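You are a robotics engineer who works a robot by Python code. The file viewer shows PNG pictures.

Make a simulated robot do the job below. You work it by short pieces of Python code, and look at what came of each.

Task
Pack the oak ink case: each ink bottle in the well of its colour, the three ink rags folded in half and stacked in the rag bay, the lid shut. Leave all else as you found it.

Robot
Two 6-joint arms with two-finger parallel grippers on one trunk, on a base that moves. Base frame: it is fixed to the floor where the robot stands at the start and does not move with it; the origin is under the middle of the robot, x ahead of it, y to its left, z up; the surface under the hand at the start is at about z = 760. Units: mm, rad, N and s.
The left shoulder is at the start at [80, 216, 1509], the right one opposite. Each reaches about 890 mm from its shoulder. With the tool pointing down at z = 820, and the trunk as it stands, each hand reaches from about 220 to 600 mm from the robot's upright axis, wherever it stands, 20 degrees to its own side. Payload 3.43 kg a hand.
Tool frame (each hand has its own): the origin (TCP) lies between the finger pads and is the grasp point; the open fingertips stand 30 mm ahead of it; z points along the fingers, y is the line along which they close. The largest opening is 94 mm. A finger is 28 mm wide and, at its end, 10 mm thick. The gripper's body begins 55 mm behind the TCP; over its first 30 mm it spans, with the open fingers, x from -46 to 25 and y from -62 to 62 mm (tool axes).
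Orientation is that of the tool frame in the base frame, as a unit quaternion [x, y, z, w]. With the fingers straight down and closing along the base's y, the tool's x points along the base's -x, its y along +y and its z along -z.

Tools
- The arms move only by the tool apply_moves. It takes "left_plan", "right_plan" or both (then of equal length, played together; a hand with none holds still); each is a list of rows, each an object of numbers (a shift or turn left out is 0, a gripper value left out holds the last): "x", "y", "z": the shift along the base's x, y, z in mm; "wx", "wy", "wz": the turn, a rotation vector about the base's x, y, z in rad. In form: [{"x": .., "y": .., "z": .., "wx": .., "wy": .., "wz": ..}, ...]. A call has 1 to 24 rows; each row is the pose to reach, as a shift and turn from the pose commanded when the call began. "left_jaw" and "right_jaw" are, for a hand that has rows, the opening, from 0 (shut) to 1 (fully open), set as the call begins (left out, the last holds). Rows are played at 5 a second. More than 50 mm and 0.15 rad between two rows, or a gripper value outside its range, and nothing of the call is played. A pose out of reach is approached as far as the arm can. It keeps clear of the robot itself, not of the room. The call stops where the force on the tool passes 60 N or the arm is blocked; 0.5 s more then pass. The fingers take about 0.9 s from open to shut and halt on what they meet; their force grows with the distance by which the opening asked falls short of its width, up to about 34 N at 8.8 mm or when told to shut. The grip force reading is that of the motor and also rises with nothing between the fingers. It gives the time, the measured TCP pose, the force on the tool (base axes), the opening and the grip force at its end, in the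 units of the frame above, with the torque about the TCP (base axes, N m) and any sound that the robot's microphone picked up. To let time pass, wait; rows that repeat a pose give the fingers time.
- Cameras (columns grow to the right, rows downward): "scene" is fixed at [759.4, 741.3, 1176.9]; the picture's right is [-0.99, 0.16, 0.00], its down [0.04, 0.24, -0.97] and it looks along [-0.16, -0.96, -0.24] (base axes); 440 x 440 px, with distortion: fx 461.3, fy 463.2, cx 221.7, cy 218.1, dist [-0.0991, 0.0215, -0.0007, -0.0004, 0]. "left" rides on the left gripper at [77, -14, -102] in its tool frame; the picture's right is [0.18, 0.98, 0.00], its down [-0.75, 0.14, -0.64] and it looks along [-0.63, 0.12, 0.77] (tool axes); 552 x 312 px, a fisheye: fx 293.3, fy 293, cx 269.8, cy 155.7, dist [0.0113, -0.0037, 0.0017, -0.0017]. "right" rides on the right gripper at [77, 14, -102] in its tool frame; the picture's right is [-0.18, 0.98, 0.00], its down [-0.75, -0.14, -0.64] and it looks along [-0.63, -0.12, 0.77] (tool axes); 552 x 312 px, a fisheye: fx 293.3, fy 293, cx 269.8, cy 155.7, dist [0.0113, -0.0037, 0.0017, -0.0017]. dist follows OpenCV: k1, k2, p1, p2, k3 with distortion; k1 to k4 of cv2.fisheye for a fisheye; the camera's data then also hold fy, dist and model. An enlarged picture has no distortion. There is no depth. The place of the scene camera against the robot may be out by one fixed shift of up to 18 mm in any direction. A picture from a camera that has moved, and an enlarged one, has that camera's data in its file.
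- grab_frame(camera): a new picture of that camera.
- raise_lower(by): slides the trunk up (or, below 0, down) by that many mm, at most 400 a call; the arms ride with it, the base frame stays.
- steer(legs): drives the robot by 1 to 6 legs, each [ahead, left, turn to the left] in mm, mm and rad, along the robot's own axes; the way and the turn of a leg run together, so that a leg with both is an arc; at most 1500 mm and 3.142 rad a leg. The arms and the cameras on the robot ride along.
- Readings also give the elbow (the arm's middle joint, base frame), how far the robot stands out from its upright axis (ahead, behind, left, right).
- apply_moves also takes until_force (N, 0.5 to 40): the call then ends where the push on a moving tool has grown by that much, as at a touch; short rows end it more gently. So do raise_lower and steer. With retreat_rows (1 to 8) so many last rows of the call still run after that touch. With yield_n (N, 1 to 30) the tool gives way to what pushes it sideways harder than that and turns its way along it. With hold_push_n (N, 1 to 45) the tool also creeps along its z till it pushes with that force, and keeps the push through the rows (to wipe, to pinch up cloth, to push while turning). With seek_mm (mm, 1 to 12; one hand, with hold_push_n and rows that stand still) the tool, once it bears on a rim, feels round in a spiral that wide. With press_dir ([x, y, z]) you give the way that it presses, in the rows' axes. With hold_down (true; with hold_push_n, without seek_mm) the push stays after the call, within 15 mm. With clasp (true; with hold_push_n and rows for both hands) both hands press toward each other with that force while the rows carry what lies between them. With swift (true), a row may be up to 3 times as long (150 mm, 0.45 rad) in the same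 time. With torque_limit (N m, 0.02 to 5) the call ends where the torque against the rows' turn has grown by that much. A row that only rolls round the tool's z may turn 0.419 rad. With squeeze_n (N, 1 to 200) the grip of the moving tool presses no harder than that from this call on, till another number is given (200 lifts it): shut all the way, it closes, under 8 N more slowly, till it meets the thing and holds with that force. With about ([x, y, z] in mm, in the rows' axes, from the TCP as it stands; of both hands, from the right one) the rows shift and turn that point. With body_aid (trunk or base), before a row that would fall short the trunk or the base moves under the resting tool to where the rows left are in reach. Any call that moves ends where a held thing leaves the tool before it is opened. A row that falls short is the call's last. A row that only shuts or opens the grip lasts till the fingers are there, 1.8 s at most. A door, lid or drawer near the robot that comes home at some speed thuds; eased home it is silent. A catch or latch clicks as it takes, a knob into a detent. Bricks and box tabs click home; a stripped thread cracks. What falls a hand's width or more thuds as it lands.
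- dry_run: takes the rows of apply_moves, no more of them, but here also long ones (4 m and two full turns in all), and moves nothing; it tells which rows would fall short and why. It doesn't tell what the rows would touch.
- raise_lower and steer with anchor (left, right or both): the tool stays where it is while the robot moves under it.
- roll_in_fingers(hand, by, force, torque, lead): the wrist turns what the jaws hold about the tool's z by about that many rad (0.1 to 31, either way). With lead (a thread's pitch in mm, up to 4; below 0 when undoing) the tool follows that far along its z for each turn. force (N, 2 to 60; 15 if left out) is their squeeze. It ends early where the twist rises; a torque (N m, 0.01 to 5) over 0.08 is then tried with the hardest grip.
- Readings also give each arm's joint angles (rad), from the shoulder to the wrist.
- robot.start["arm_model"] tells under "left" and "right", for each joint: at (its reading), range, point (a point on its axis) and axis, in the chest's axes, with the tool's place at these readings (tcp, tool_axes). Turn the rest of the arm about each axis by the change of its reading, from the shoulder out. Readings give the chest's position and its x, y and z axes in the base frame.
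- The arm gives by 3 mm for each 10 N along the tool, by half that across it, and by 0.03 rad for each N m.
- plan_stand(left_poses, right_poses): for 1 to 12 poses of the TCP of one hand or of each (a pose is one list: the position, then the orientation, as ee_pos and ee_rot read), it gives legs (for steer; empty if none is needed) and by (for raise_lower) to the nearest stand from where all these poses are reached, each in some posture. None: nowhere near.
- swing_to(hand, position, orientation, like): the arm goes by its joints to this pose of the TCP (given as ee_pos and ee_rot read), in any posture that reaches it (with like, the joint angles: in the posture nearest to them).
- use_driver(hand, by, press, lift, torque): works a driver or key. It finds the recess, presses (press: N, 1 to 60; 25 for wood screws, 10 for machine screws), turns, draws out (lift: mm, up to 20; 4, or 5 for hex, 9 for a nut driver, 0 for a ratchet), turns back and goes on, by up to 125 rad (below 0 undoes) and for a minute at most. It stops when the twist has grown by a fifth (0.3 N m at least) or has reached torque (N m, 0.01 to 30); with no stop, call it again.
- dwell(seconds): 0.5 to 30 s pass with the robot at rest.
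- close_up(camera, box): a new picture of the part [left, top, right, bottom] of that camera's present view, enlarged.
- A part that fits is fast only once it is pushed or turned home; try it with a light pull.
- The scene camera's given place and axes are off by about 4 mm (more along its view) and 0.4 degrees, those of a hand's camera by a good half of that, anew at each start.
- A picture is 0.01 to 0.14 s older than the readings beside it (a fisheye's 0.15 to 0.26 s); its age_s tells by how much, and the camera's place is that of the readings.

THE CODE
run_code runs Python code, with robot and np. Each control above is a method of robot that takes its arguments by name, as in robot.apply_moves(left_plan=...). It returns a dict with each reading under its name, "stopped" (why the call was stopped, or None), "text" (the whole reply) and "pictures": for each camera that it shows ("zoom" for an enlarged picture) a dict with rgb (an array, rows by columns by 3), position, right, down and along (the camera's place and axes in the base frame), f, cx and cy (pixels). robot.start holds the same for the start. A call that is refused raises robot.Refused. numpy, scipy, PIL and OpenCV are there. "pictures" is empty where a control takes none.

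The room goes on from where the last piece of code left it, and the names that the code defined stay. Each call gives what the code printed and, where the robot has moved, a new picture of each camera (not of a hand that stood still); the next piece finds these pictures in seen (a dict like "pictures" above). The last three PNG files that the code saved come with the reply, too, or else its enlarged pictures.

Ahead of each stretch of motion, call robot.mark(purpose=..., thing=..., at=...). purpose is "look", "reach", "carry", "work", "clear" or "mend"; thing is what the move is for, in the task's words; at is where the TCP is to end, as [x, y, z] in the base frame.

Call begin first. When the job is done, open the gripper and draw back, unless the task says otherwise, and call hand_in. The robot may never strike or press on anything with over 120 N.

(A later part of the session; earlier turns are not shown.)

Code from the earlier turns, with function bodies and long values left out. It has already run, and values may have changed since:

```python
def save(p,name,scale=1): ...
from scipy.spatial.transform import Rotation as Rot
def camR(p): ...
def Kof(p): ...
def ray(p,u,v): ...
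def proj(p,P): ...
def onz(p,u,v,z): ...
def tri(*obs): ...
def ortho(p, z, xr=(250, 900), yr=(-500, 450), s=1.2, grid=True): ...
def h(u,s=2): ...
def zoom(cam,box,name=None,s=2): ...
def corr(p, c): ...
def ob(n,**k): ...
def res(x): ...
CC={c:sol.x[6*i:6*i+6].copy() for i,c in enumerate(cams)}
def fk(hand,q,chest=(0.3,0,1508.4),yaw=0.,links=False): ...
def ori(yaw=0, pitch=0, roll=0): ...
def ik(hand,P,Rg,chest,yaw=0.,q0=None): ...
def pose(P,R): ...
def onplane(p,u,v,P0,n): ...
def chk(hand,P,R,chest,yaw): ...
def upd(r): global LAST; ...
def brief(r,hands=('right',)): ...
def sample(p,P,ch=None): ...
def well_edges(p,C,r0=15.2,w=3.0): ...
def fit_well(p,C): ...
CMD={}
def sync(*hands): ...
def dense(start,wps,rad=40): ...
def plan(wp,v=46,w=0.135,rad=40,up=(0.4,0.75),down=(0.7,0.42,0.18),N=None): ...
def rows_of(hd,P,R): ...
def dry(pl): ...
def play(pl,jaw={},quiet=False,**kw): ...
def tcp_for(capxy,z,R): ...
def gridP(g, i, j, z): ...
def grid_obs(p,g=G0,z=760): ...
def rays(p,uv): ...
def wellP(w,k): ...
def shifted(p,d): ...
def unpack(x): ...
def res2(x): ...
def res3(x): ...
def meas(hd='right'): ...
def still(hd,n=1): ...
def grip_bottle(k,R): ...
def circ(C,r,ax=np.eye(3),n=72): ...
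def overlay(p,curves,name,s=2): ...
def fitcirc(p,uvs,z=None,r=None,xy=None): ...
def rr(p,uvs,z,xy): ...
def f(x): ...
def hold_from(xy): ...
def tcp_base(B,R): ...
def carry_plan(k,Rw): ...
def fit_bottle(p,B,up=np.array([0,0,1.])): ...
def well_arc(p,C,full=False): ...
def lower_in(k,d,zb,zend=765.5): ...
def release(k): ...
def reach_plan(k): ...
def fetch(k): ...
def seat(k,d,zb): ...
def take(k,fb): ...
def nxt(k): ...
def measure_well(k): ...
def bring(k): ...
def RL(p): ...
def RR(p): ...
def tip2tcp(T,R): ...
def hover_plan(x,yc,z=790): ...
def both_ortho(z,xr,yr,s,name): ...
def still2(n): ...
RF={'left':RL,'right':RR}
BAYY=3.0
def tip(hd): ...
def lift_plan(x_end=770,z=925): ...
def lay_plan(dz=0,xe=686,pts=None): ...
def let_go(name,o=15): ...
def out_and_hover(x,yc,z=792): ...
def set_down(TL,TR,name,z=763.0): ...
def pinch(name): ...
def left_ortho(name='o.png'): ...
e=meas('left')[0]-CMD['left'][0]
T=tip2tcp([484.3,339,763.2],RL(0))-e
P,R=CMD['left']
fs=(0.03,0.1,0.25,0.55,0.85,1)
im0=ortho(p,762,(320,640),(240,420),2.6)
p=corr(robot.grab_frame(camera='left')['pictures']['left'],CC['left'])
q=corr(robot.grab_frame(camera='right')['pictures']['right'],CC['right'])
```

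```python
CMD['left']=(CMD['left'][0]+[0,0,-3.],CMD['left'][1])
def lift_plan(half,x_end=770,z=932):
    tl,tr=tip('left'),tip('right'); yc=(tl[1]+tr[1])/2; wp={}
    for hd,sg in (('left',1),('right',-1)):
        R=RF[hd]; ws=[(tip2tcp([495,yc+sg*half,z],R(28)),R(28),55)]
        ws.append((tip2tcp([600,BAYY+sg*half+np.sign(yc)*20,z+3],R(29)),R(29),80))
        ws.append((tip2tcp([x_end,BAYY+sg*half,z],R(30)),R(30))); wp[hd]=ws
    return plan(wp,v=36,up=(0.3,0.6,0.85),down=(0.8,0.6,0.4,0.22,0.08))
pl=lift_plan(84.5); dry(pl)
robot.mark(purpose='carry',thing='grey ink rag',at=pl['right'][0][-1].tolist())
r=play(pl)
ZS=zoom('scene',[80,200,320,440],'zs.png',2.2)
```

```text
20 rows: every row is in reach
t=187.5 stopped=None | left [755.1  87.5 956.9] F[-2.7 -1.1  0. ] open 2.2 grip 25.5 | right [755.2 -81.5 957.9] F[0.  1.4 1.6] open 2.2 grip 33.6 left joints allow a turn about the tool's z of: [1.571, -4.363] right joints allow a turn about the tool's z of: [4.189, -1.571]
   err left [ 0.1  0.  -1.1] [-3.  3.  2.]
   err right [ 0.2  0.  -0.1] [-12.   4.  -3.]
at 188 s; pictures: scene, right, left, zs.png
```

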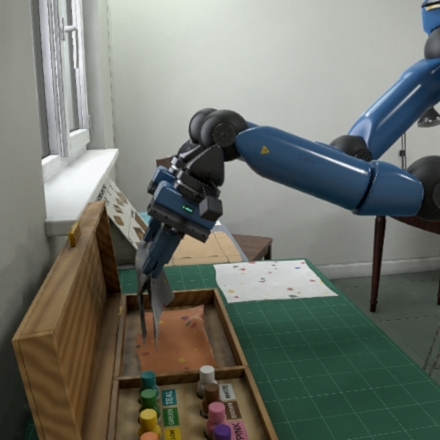

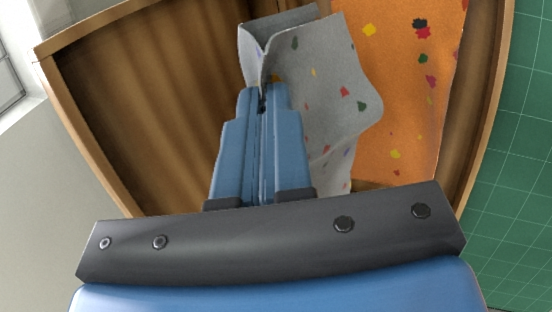

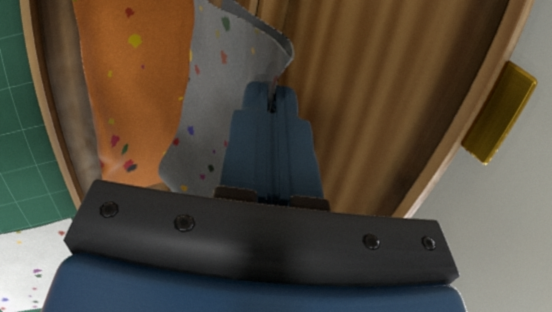

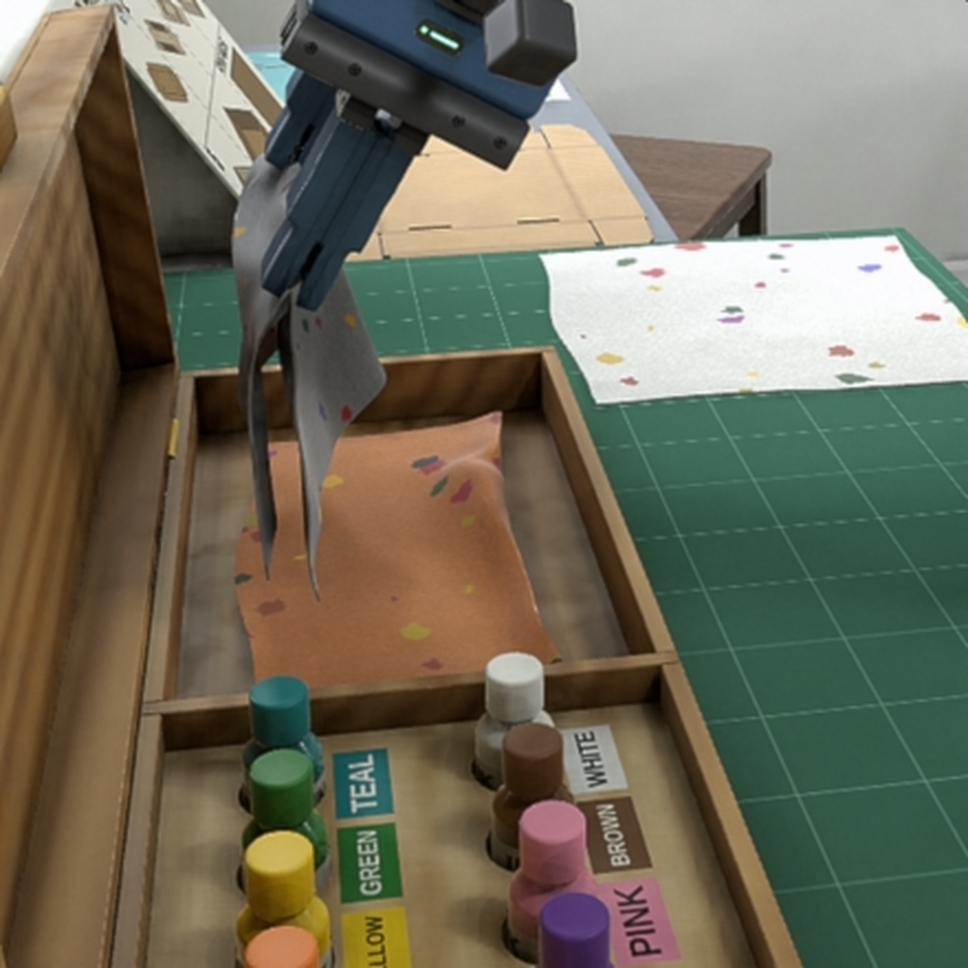

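```python
r=upd(robot.dwell(seconds=0.6))
ZS=zoom('scene',[120,230,230,360],'zs.png',2.2); ZR=zoom('right',[215,0,415,200],'zr.png',1.6); ZL=zoom('left',[130,0,330,200],'zl.png',1.6)
```

```text
at 189 s; pictures: scene, zs.png, zr.png, zl.png
```

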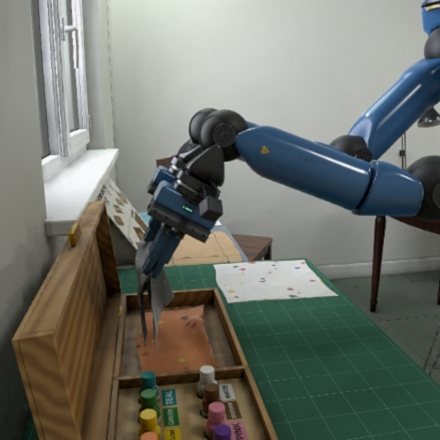

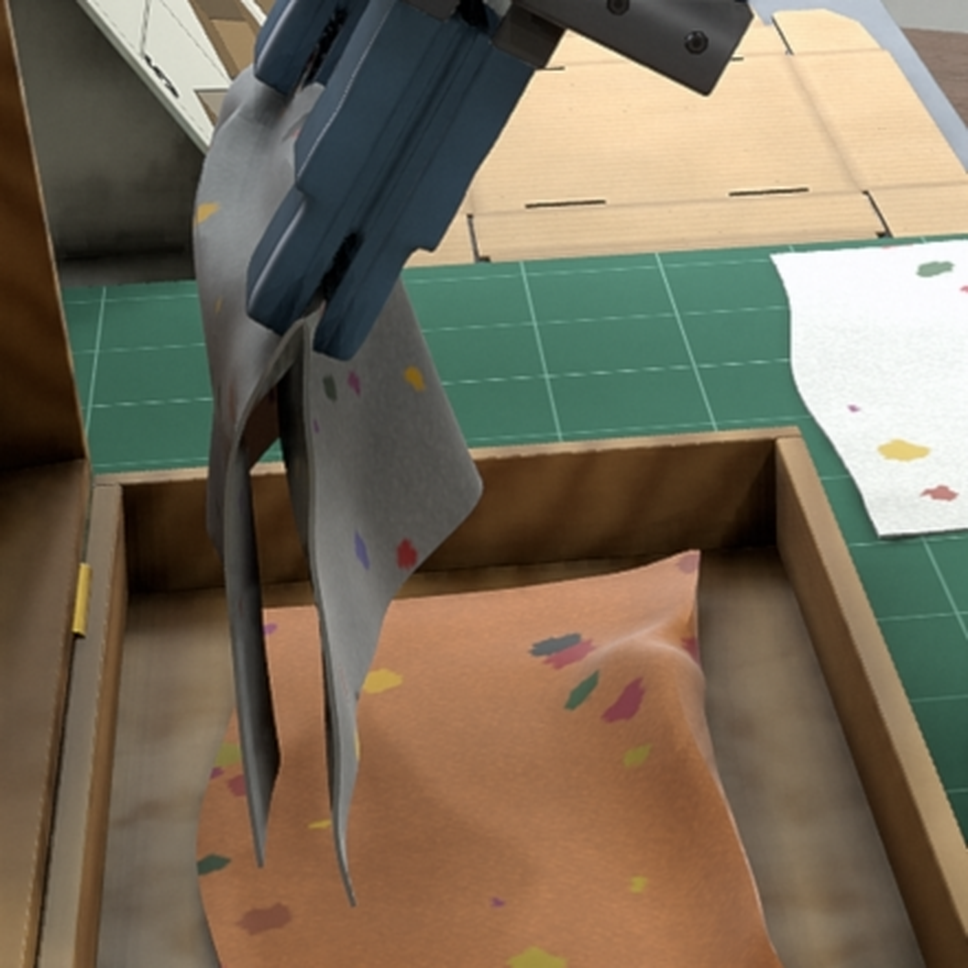

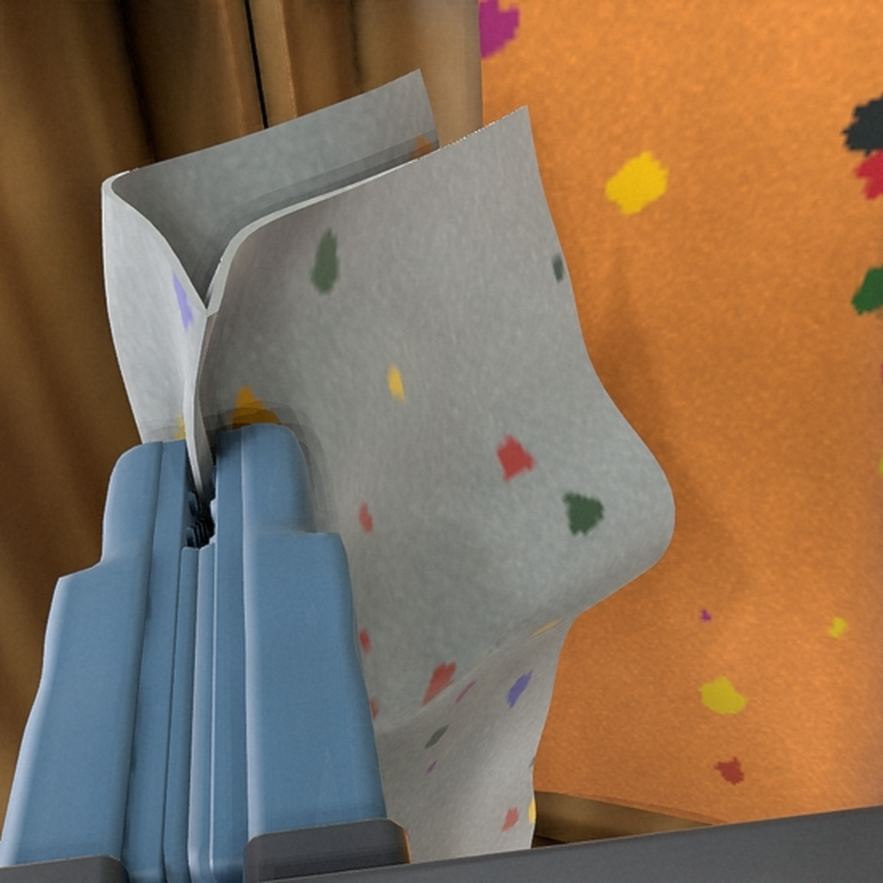

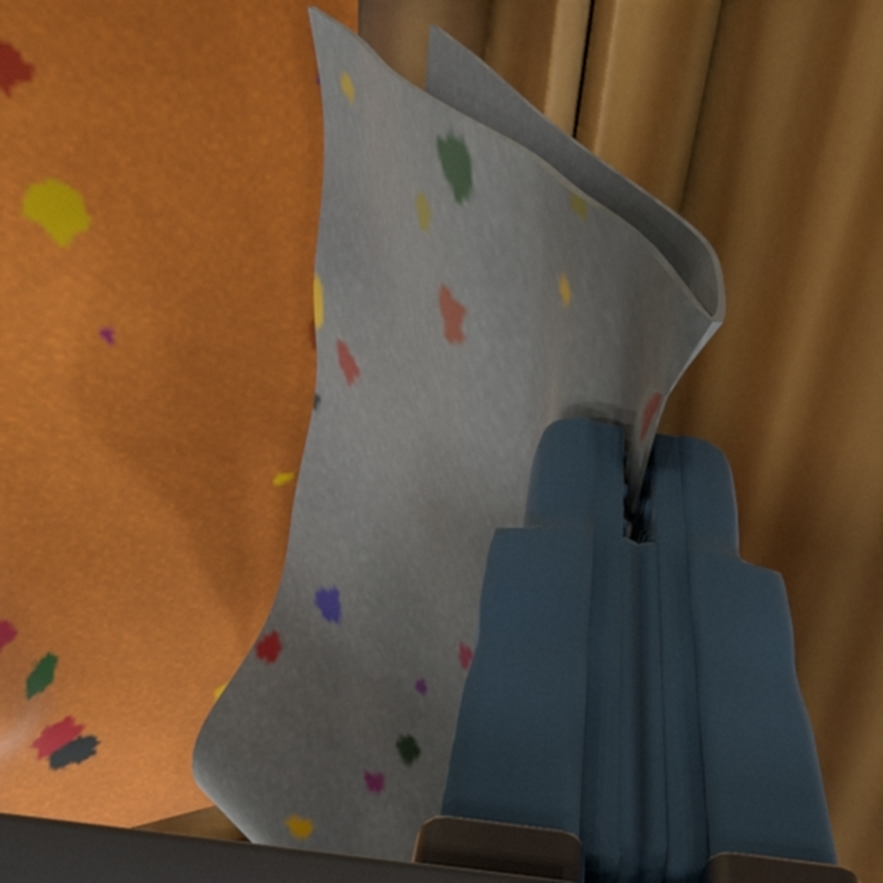

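```python
def RS(hd,p,out):  # fingertips leaning outward by out degrees
    sg=1 if hd=='left' else -1
    return Rot.from_euler('y',-p,degrees=True)*Rot.from_euler('x',sg*out,degrees=True)*RF[hd](0)
print(RS('right',30,8).apply([0,0,1]))
OUT={'left':1,'right':8}; YT={'left':88.5,'right':-83.0}
pl=plan({hd:[(tip2tcp([800,YT[hd],902],RS(hd,30,OUT[hd])),RS(hd,30,OUT[hd]))] for hd in OUT},v=15,w=0.05,up=(0.5,),down=(0.7,0.35,0.1)); dry(pl)
robot.mark(purpose='carry',thing='grey ink rag',at=pl['right'][0][-1].tolist())
r=play(pl)
ZS=zoom('scene',[110,240,220,370],'zs.png',2.0); ZR=zoom('right',[215,0,415,200],'zr.png',1.4)
```

```text
[ 0.5 -0.1 -0.9]
6 rows: every row is in reach
t=190.0 stopped=None | left [786.   87.6 926.6] F[-2.8 -2.6 -0.2] open 2.2 grip 25.4 | right [785.5 -78.  927.9] F[0.8 2.1 2.2] open 2.2 grip 34.0 left joints allow a turn about the tool's z of: [1.571, -4.363] right joints allow a turn about the tool's z of: [4.189, -1.745]
   err left [ 1.  -0.4 -1.4] [-3.  3. -1.]
   err right [0.4 0.8 0.2] [-2.  3. -0.]
at 191 s; pictures: scene, right, left, zs.png, zr.png
```

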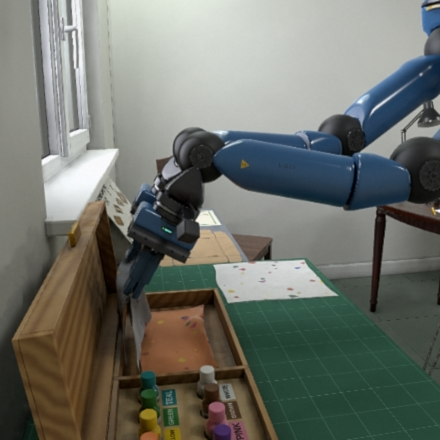

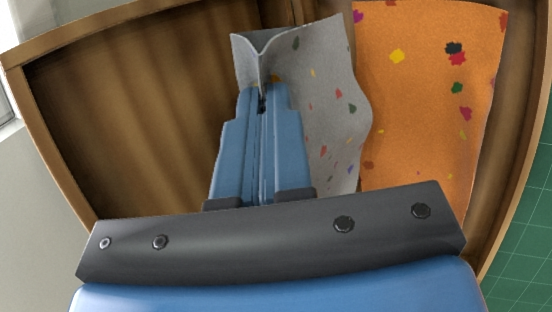

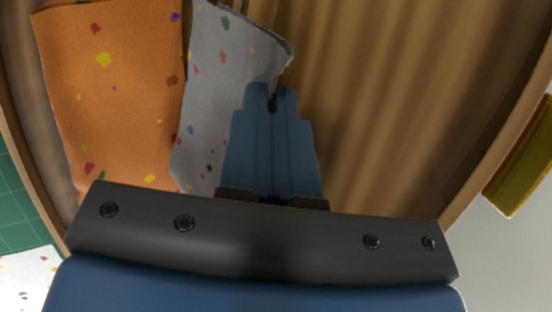

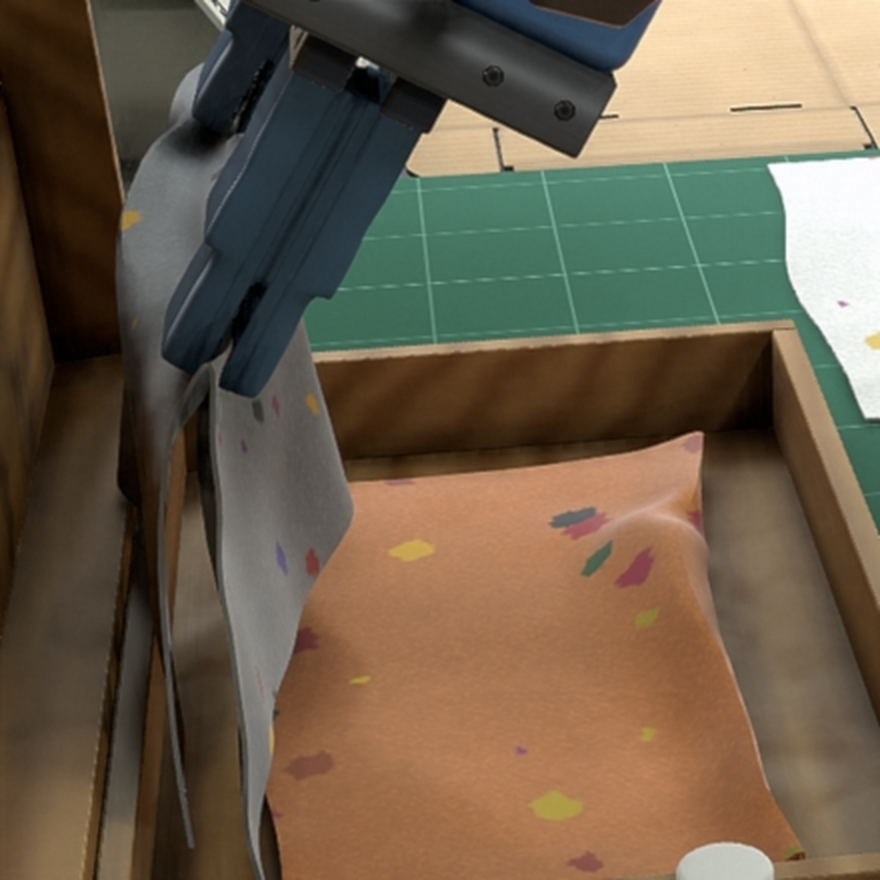

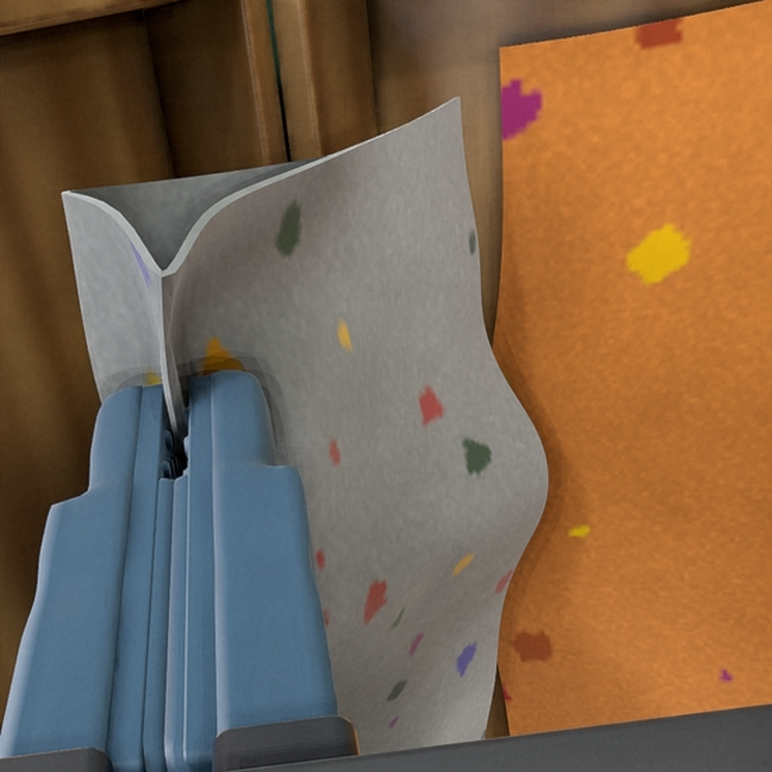

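```python
def lay2(pts,YT,OUT):
    wp={}
    for hd in ('left','right'):
        wp[hd]=[]
        for (x,z,r_,f) in pts:
            R=RS(hd,30,OUT[hd]*f); wp[hd].append((tip2tcp([x,YT[hd],z],R),R,r_))
    return plan(wp,v=16,up=(0.5,0.85),down=(0.75,0.45,0.15))
pl=lay2(((799,889,8,1),(765,872,25,1),(685,786,10,0.4)),YT,OUT); dry(pl)
robot.mark(purpose='carry',thing='grey ink rag',at=pl['right'][0][-1].tolist())
r=play(pl)
ZS=zoom('scene',[100,260,250,410],'zs.png',2.2); ZR=zoom('right',[120,0,320,200],'zr.png',1.4); ZL=zoom('left',[230,0,430,200],'zl.png',1.4)
```

```text
13 rows: every row is in reach
t=193.8 stopped=None | left [670.7  87.5 811.3] F[-1.9 -3.8 -0.5] open 2.2 grip 25.4 | right [670.6 -80.7 811.7] F[0.9 3.3 3.8] open 2.2 grip 34.1 left joints allow a turn about the tool's z of: [1.571, -4.189] right joints allow a turn about the tool's z of: [4.189, -1.745]
   err left [ 0.7 -0.8 -0.7] [-2.  3.  2.]
   err right [ 0.6  0.6 -0.2] [-11.   4.  -6.]
at 194 s; pictures: scene, right, left, zs.png, zr.png, zl.png
```

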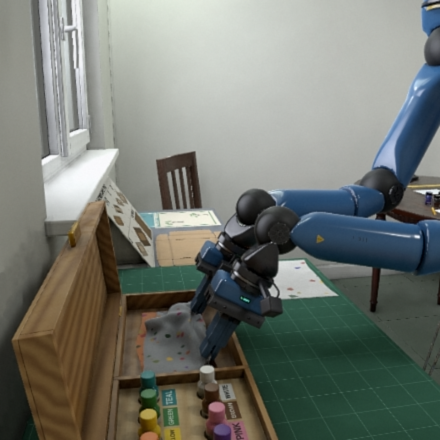

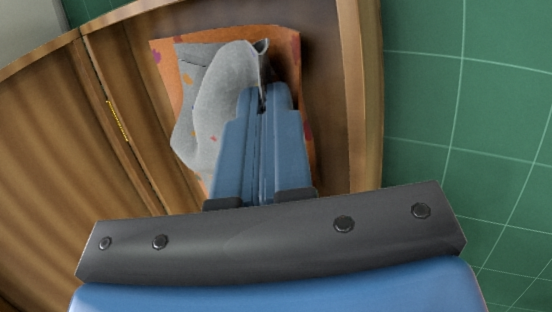

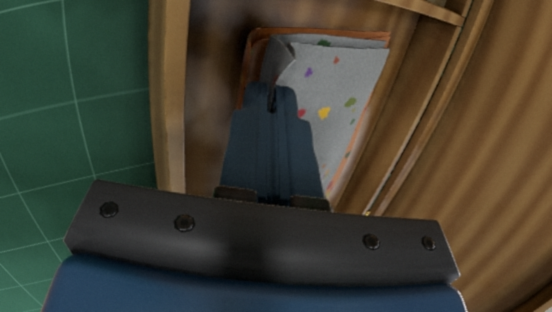

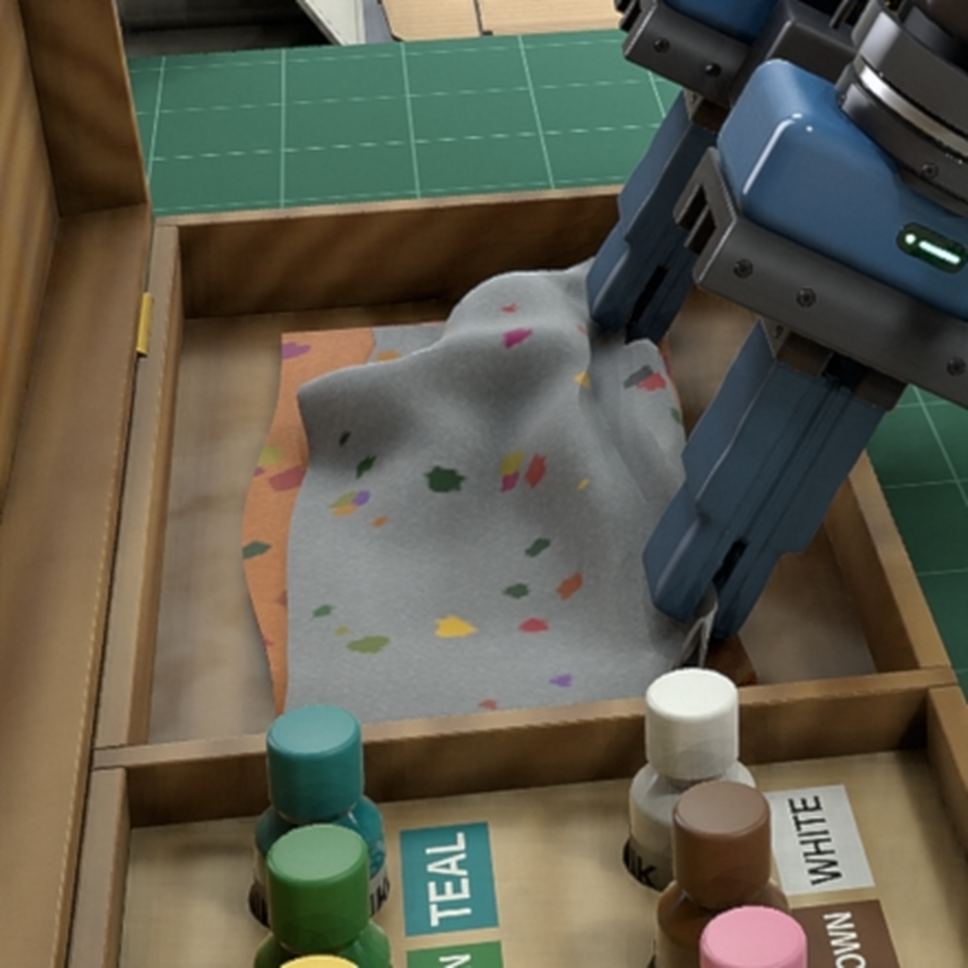

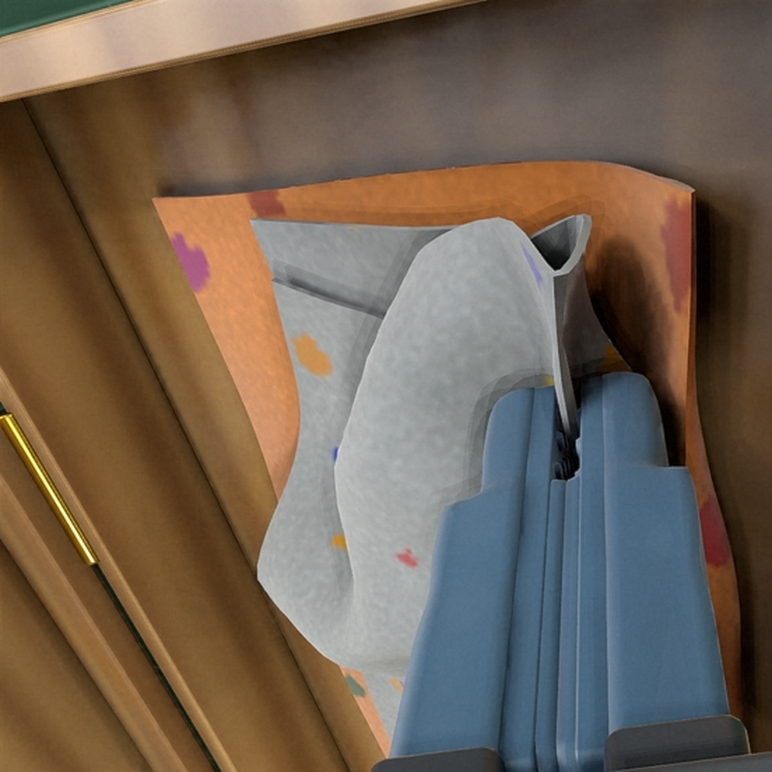

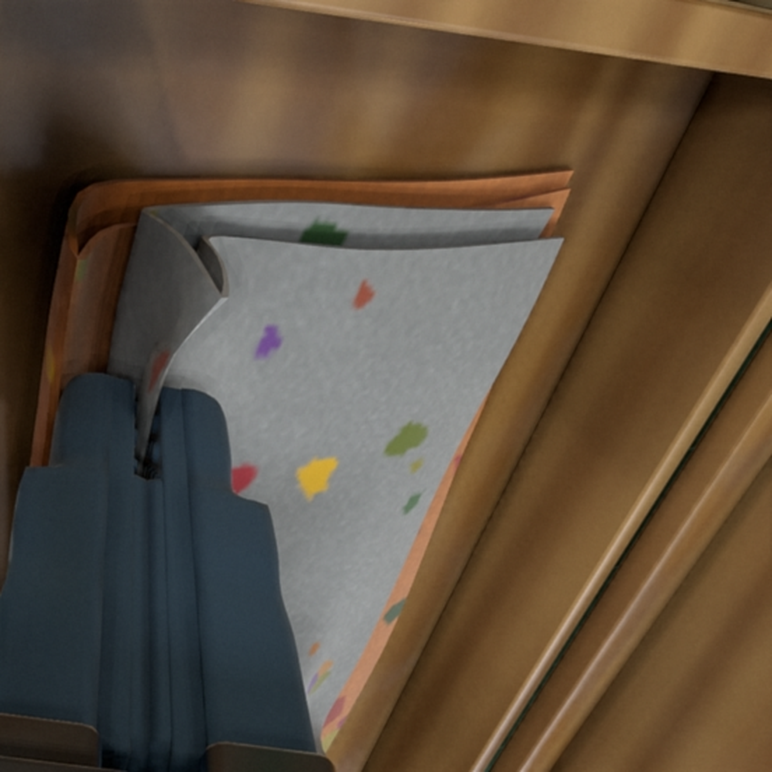

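```python
ZSc=corr(ZS,CC['scene']); ZRc=corr(ZR,CC['right']); ZLc=corr(ZL,CC['left'])
def T2(a,b): return tri((ZSc,h(a[0],2.2),h(a[1],2.2)),(ZRc,h(b[0],1.4),h(b[1],1.4)))
print('red spot',T2((510,308),(407,557)))
print('orange corner',T2((282,333),(153,198)))
print('grey bottom corner',T2((372,328),(251,220)))
print('edge peak',T2((299,390),(258,575)))
print('top corner',onz(ZRc,h(273,1.4),h(280,1.4),775))
for uv,z in (((572,171),769),((570,189),771),((553,208),773),((563,238),775)): print('left corners',onz(ZLc,h(uv[0],1.4),h(uv[1],1.4),z))
print(tip('left'),tip('right'))
```

```text
red spot (array([719. , -67.5, 798.5]), [0.3, 0.3])
orange corner (array([ 789.8, -123.6,  768.9]), [0.4, 0.4])
grey bottom corner (array([ 760.9, -118.7,  770.8]), [0.4, 0.4])
edge peak (array([783.2, -44.6, 787.7]), [0.1, 0.1])
top corner [ 755.3 -108.9  775. ]
left corners [785.9 131.4 769. ]
left corners [784.9 128.7 771. ]
left corners [779.5 125.7 773. ]
left corners [783.9 120.7 775. ]
[685.6  87.7 785.3] [685.5 -82.8 785.7]
at 194 s; pictures: none, as the robot has not moved
```

```python
OUT={'left':1,'right':7}; YT={'left':89.5,'right':-83.5}
pl=lay2(((745,868,25,0.8),(785,905,15,1),(803,897,10,1)),YT,OUT); dry(pl)
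robot.mark(purpose='mend',thing='grey ink rag',at=pl['right'][0][-1].tolist())
r=play(pl)
ZS=zoom('scene',[110,240,240,390],'zs.png',2.2); ZR=zoom('right',[215,0,415,200],'zr.png',1.4); ZL=zoom('left',[130,0,330,200],'zl.png',1.4)
```

```text
14 rows: every row is in reach
t=197.2 stopped=None | left [788.6  87.8 921.9] F[-2.4 -4.8 -1. ] open 2.2 grip 25.4 | right [788.3 -79.1 922.3] F[1.  2.8 1.7] open 2.2 grip 33.9 left joints allow a turn about the tool's z of: [1.571, -4.363] right joints allow a turn about the tool's z of: [4.189, -1.745]
   err left [ 0.6 -1.2 -1.1] [-3.  3.  2.]
   err right [ 0.2  0.7 -0.5] [-7.  6. -5.]
at 198 s; pictures: scene, right, left, zs.png, zr.png, zl.png
```

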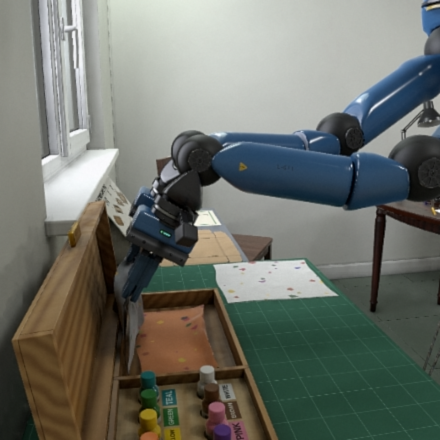

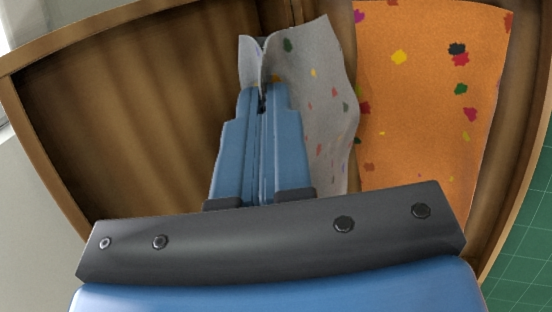

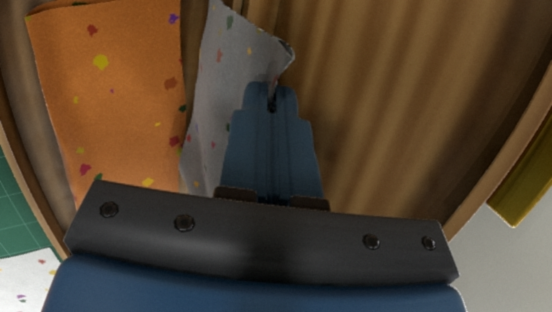

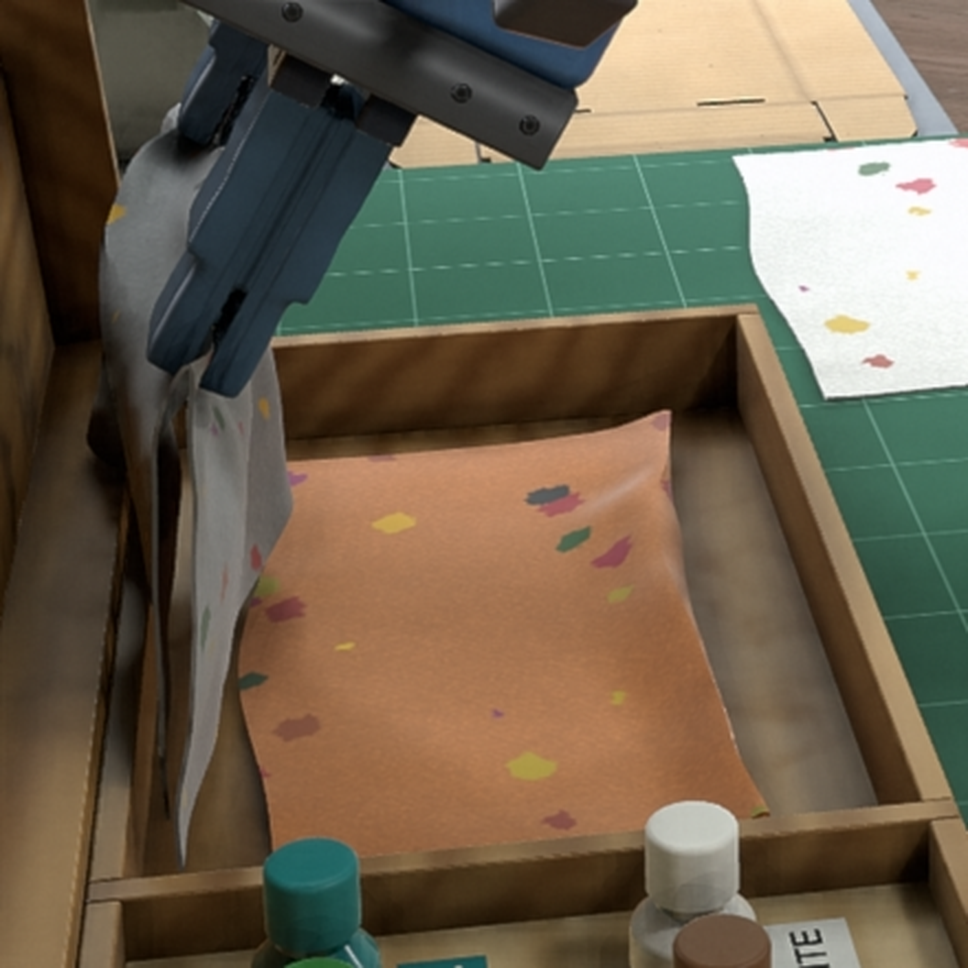

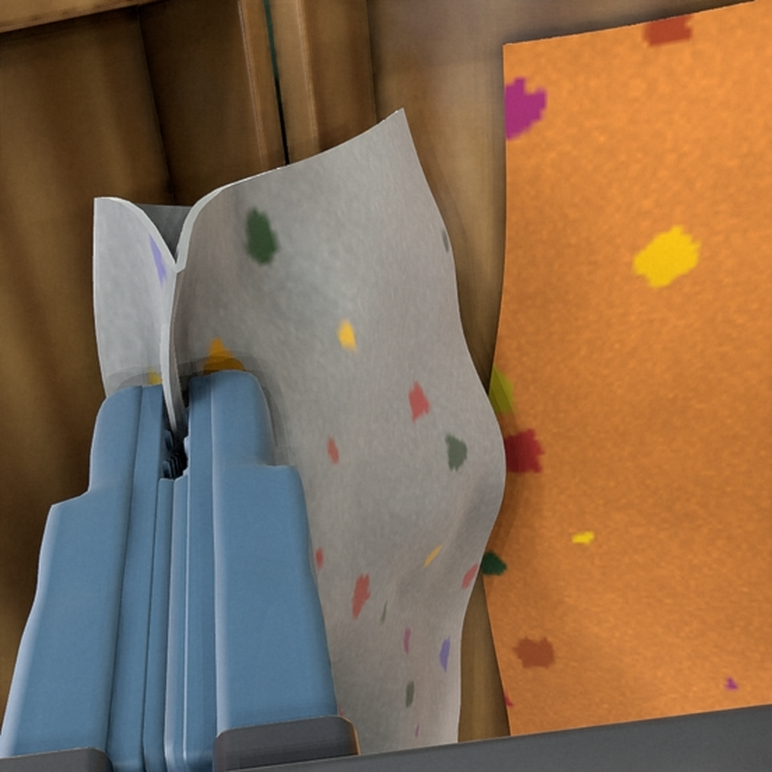

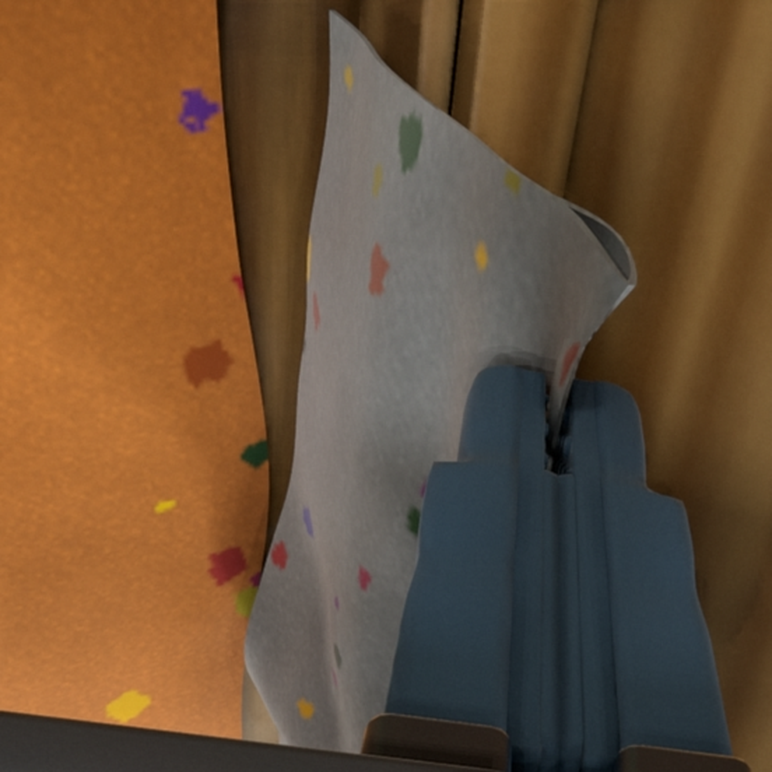

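```python
YT={'left':89.0,'right':-83.0}
pl=lay2(((803,880,5,1),(760,847,10,0.9),(683,786,10,0.6)),YT,OUT); dry(pl)
robot.mark(purpose='carry',thing='grey ink rag',at=pl['right'][0][-1].tolist())
r=play(pl)
ZS=zoom('scene',[100,260,250,410],'zs.png',2.2); ZR=zoom('right',[120,0,320,200],'zr.png',1.4); ZL=zoom('left',[230,0,430,200],'zl.png',1.4)
```

```text
13 rows: every row is in reach
t=200.9 stopped=None | left [668.9  88.  811.4] F[-0.4 -3.4  0. ] open 2.2 grip 25.6 | right [668.4 -80.3 811.4] F[0.1 2.1 4.7] open 2.2 grip 34.3 left joints allow a turn about the tool's z of: [1.571, -4.189] right joints allow a turn about the tool's z of: [4.189, -1.745]
   err left [ 0.9 -0.7 -0.6] [-3.  3. -5.]
   err right [ 0.4  0.5 -0.5] [-8. -0. -4.]
at 201 s; pictures: scene, right, left, zs.png, zr.png, zl.png
```

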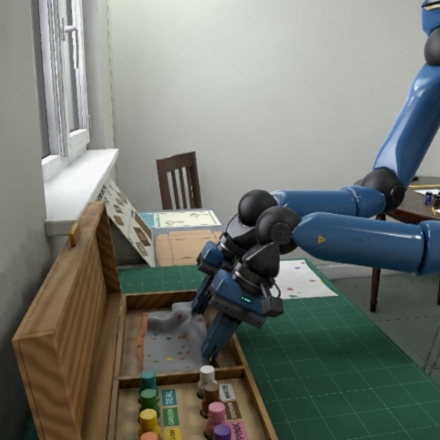

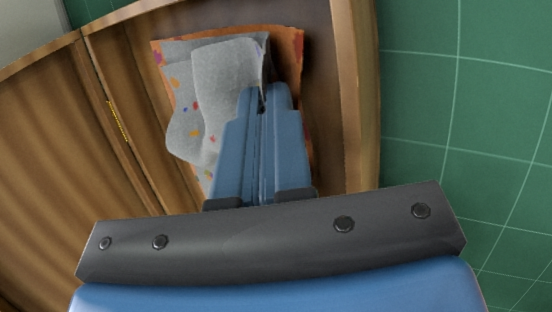

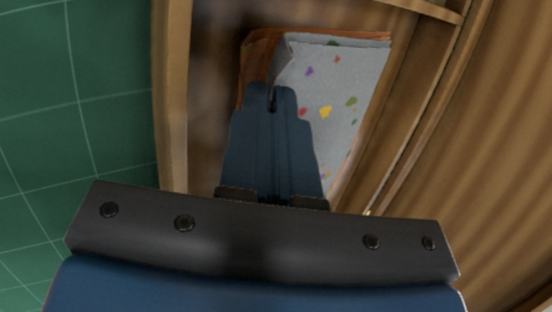

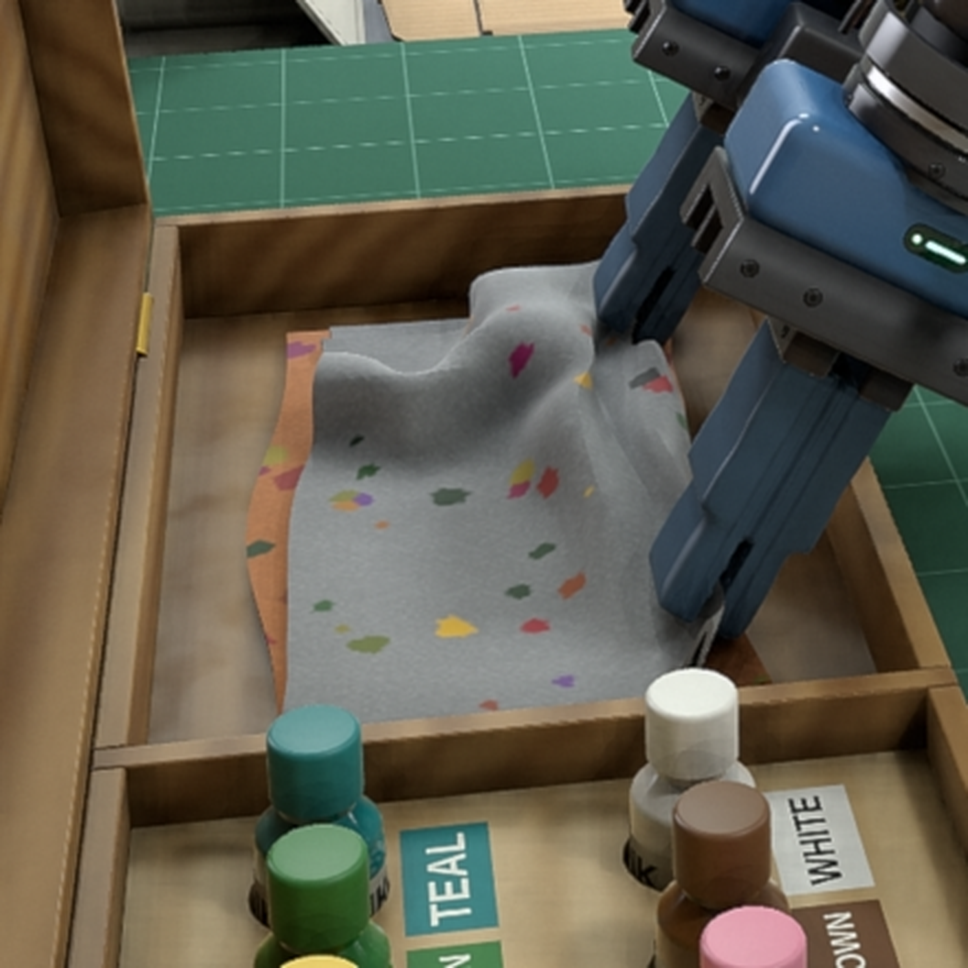

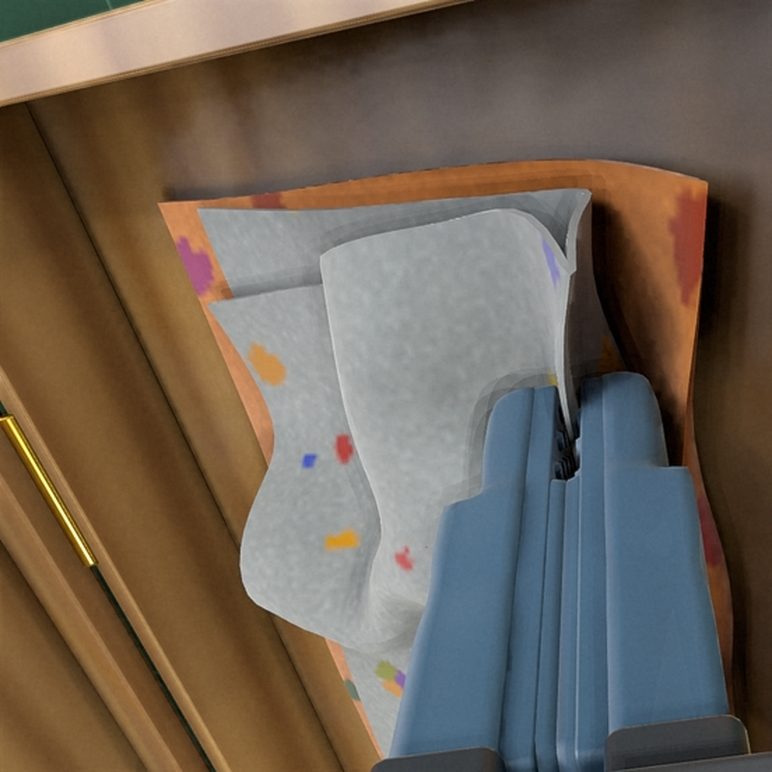

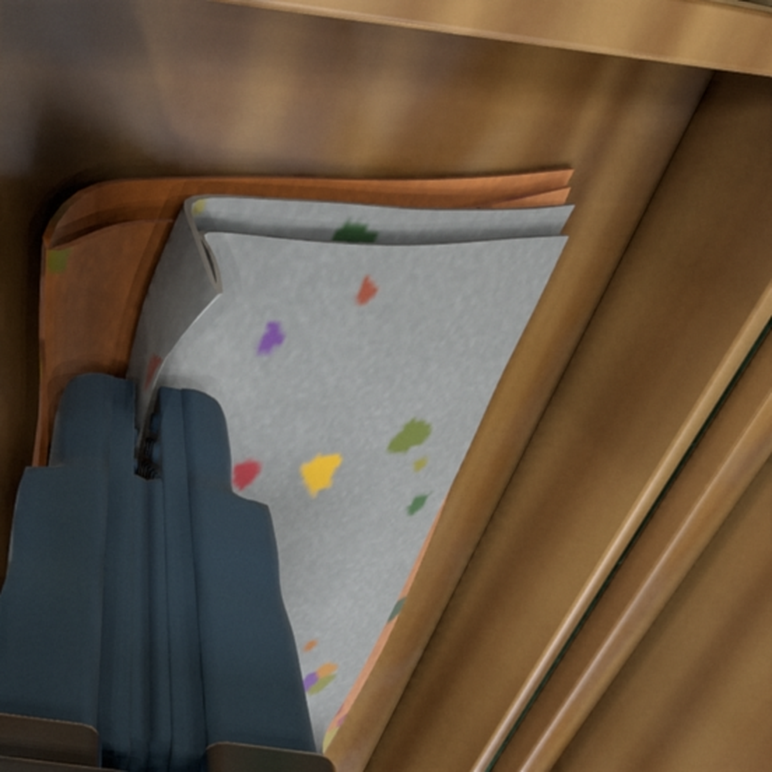

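```python
let_go('grey ink rag')
wp={hd:[(CMD[hd][0]-CMD[hd][1].apply([0,0,52]),RF[hd](24))] for hd in CMD}
robot.mark(purpose='clear',thing='grey ink rag',at=wp['right'][0][0].tolist())
r=play(plan(wp,v=18,up=(0.5,),down=(0.7,0.35,0.1)))
ZS=zoom('scene',[100,260,250,410],'zs.png',2.2); ZR=zoom('right',[100,0,320,200],'zr.png',1.6); ZL=zoom('left',[230,0,450,200],'zl.png',1.4)
```

```text
t=202.0 stopped=None | left [668.1  89.2 810.9] F[-1.5  0.9  1.1] open 15.3 grip 0.0 | right [667.7 -81.4 811.3] F[ 0.  -1.2  4.5] open 15.3 grip 0.0 left joints allow a turn about the tool's z of: [1.571, -4.189] right joints allow a turn about the tool's z of: [4.189, -1.745]
   err left [ 0.1  0.5 -1.1] [-4.  4.  3.]
   err right [-0.3 -0.6 -0.6] [-8. -0. -4.]
t=203.5 stopped=None | left [642.4  88.5 856. ] F[-1.1 -0.4 -1.2] open 15.3 grip 0.1 | right [641.9 -77.8 856.3] F[1.2 0.1 2.9] open 15.3 grip 0.1 left joints allow a turn about the tool's z of: [1.571, -4.189] right joints allow a turn about the tool's z of: [4.189, -1.571]
   err left [ 0.4  0.4 -1. ] [ 2. -1. -1.]
   err right [-0.2 -0.8 -0.5] [-6. -0.  0.]
at 204 s; pictures: scene, right, left, zs.png, zr.png, zl.png
```

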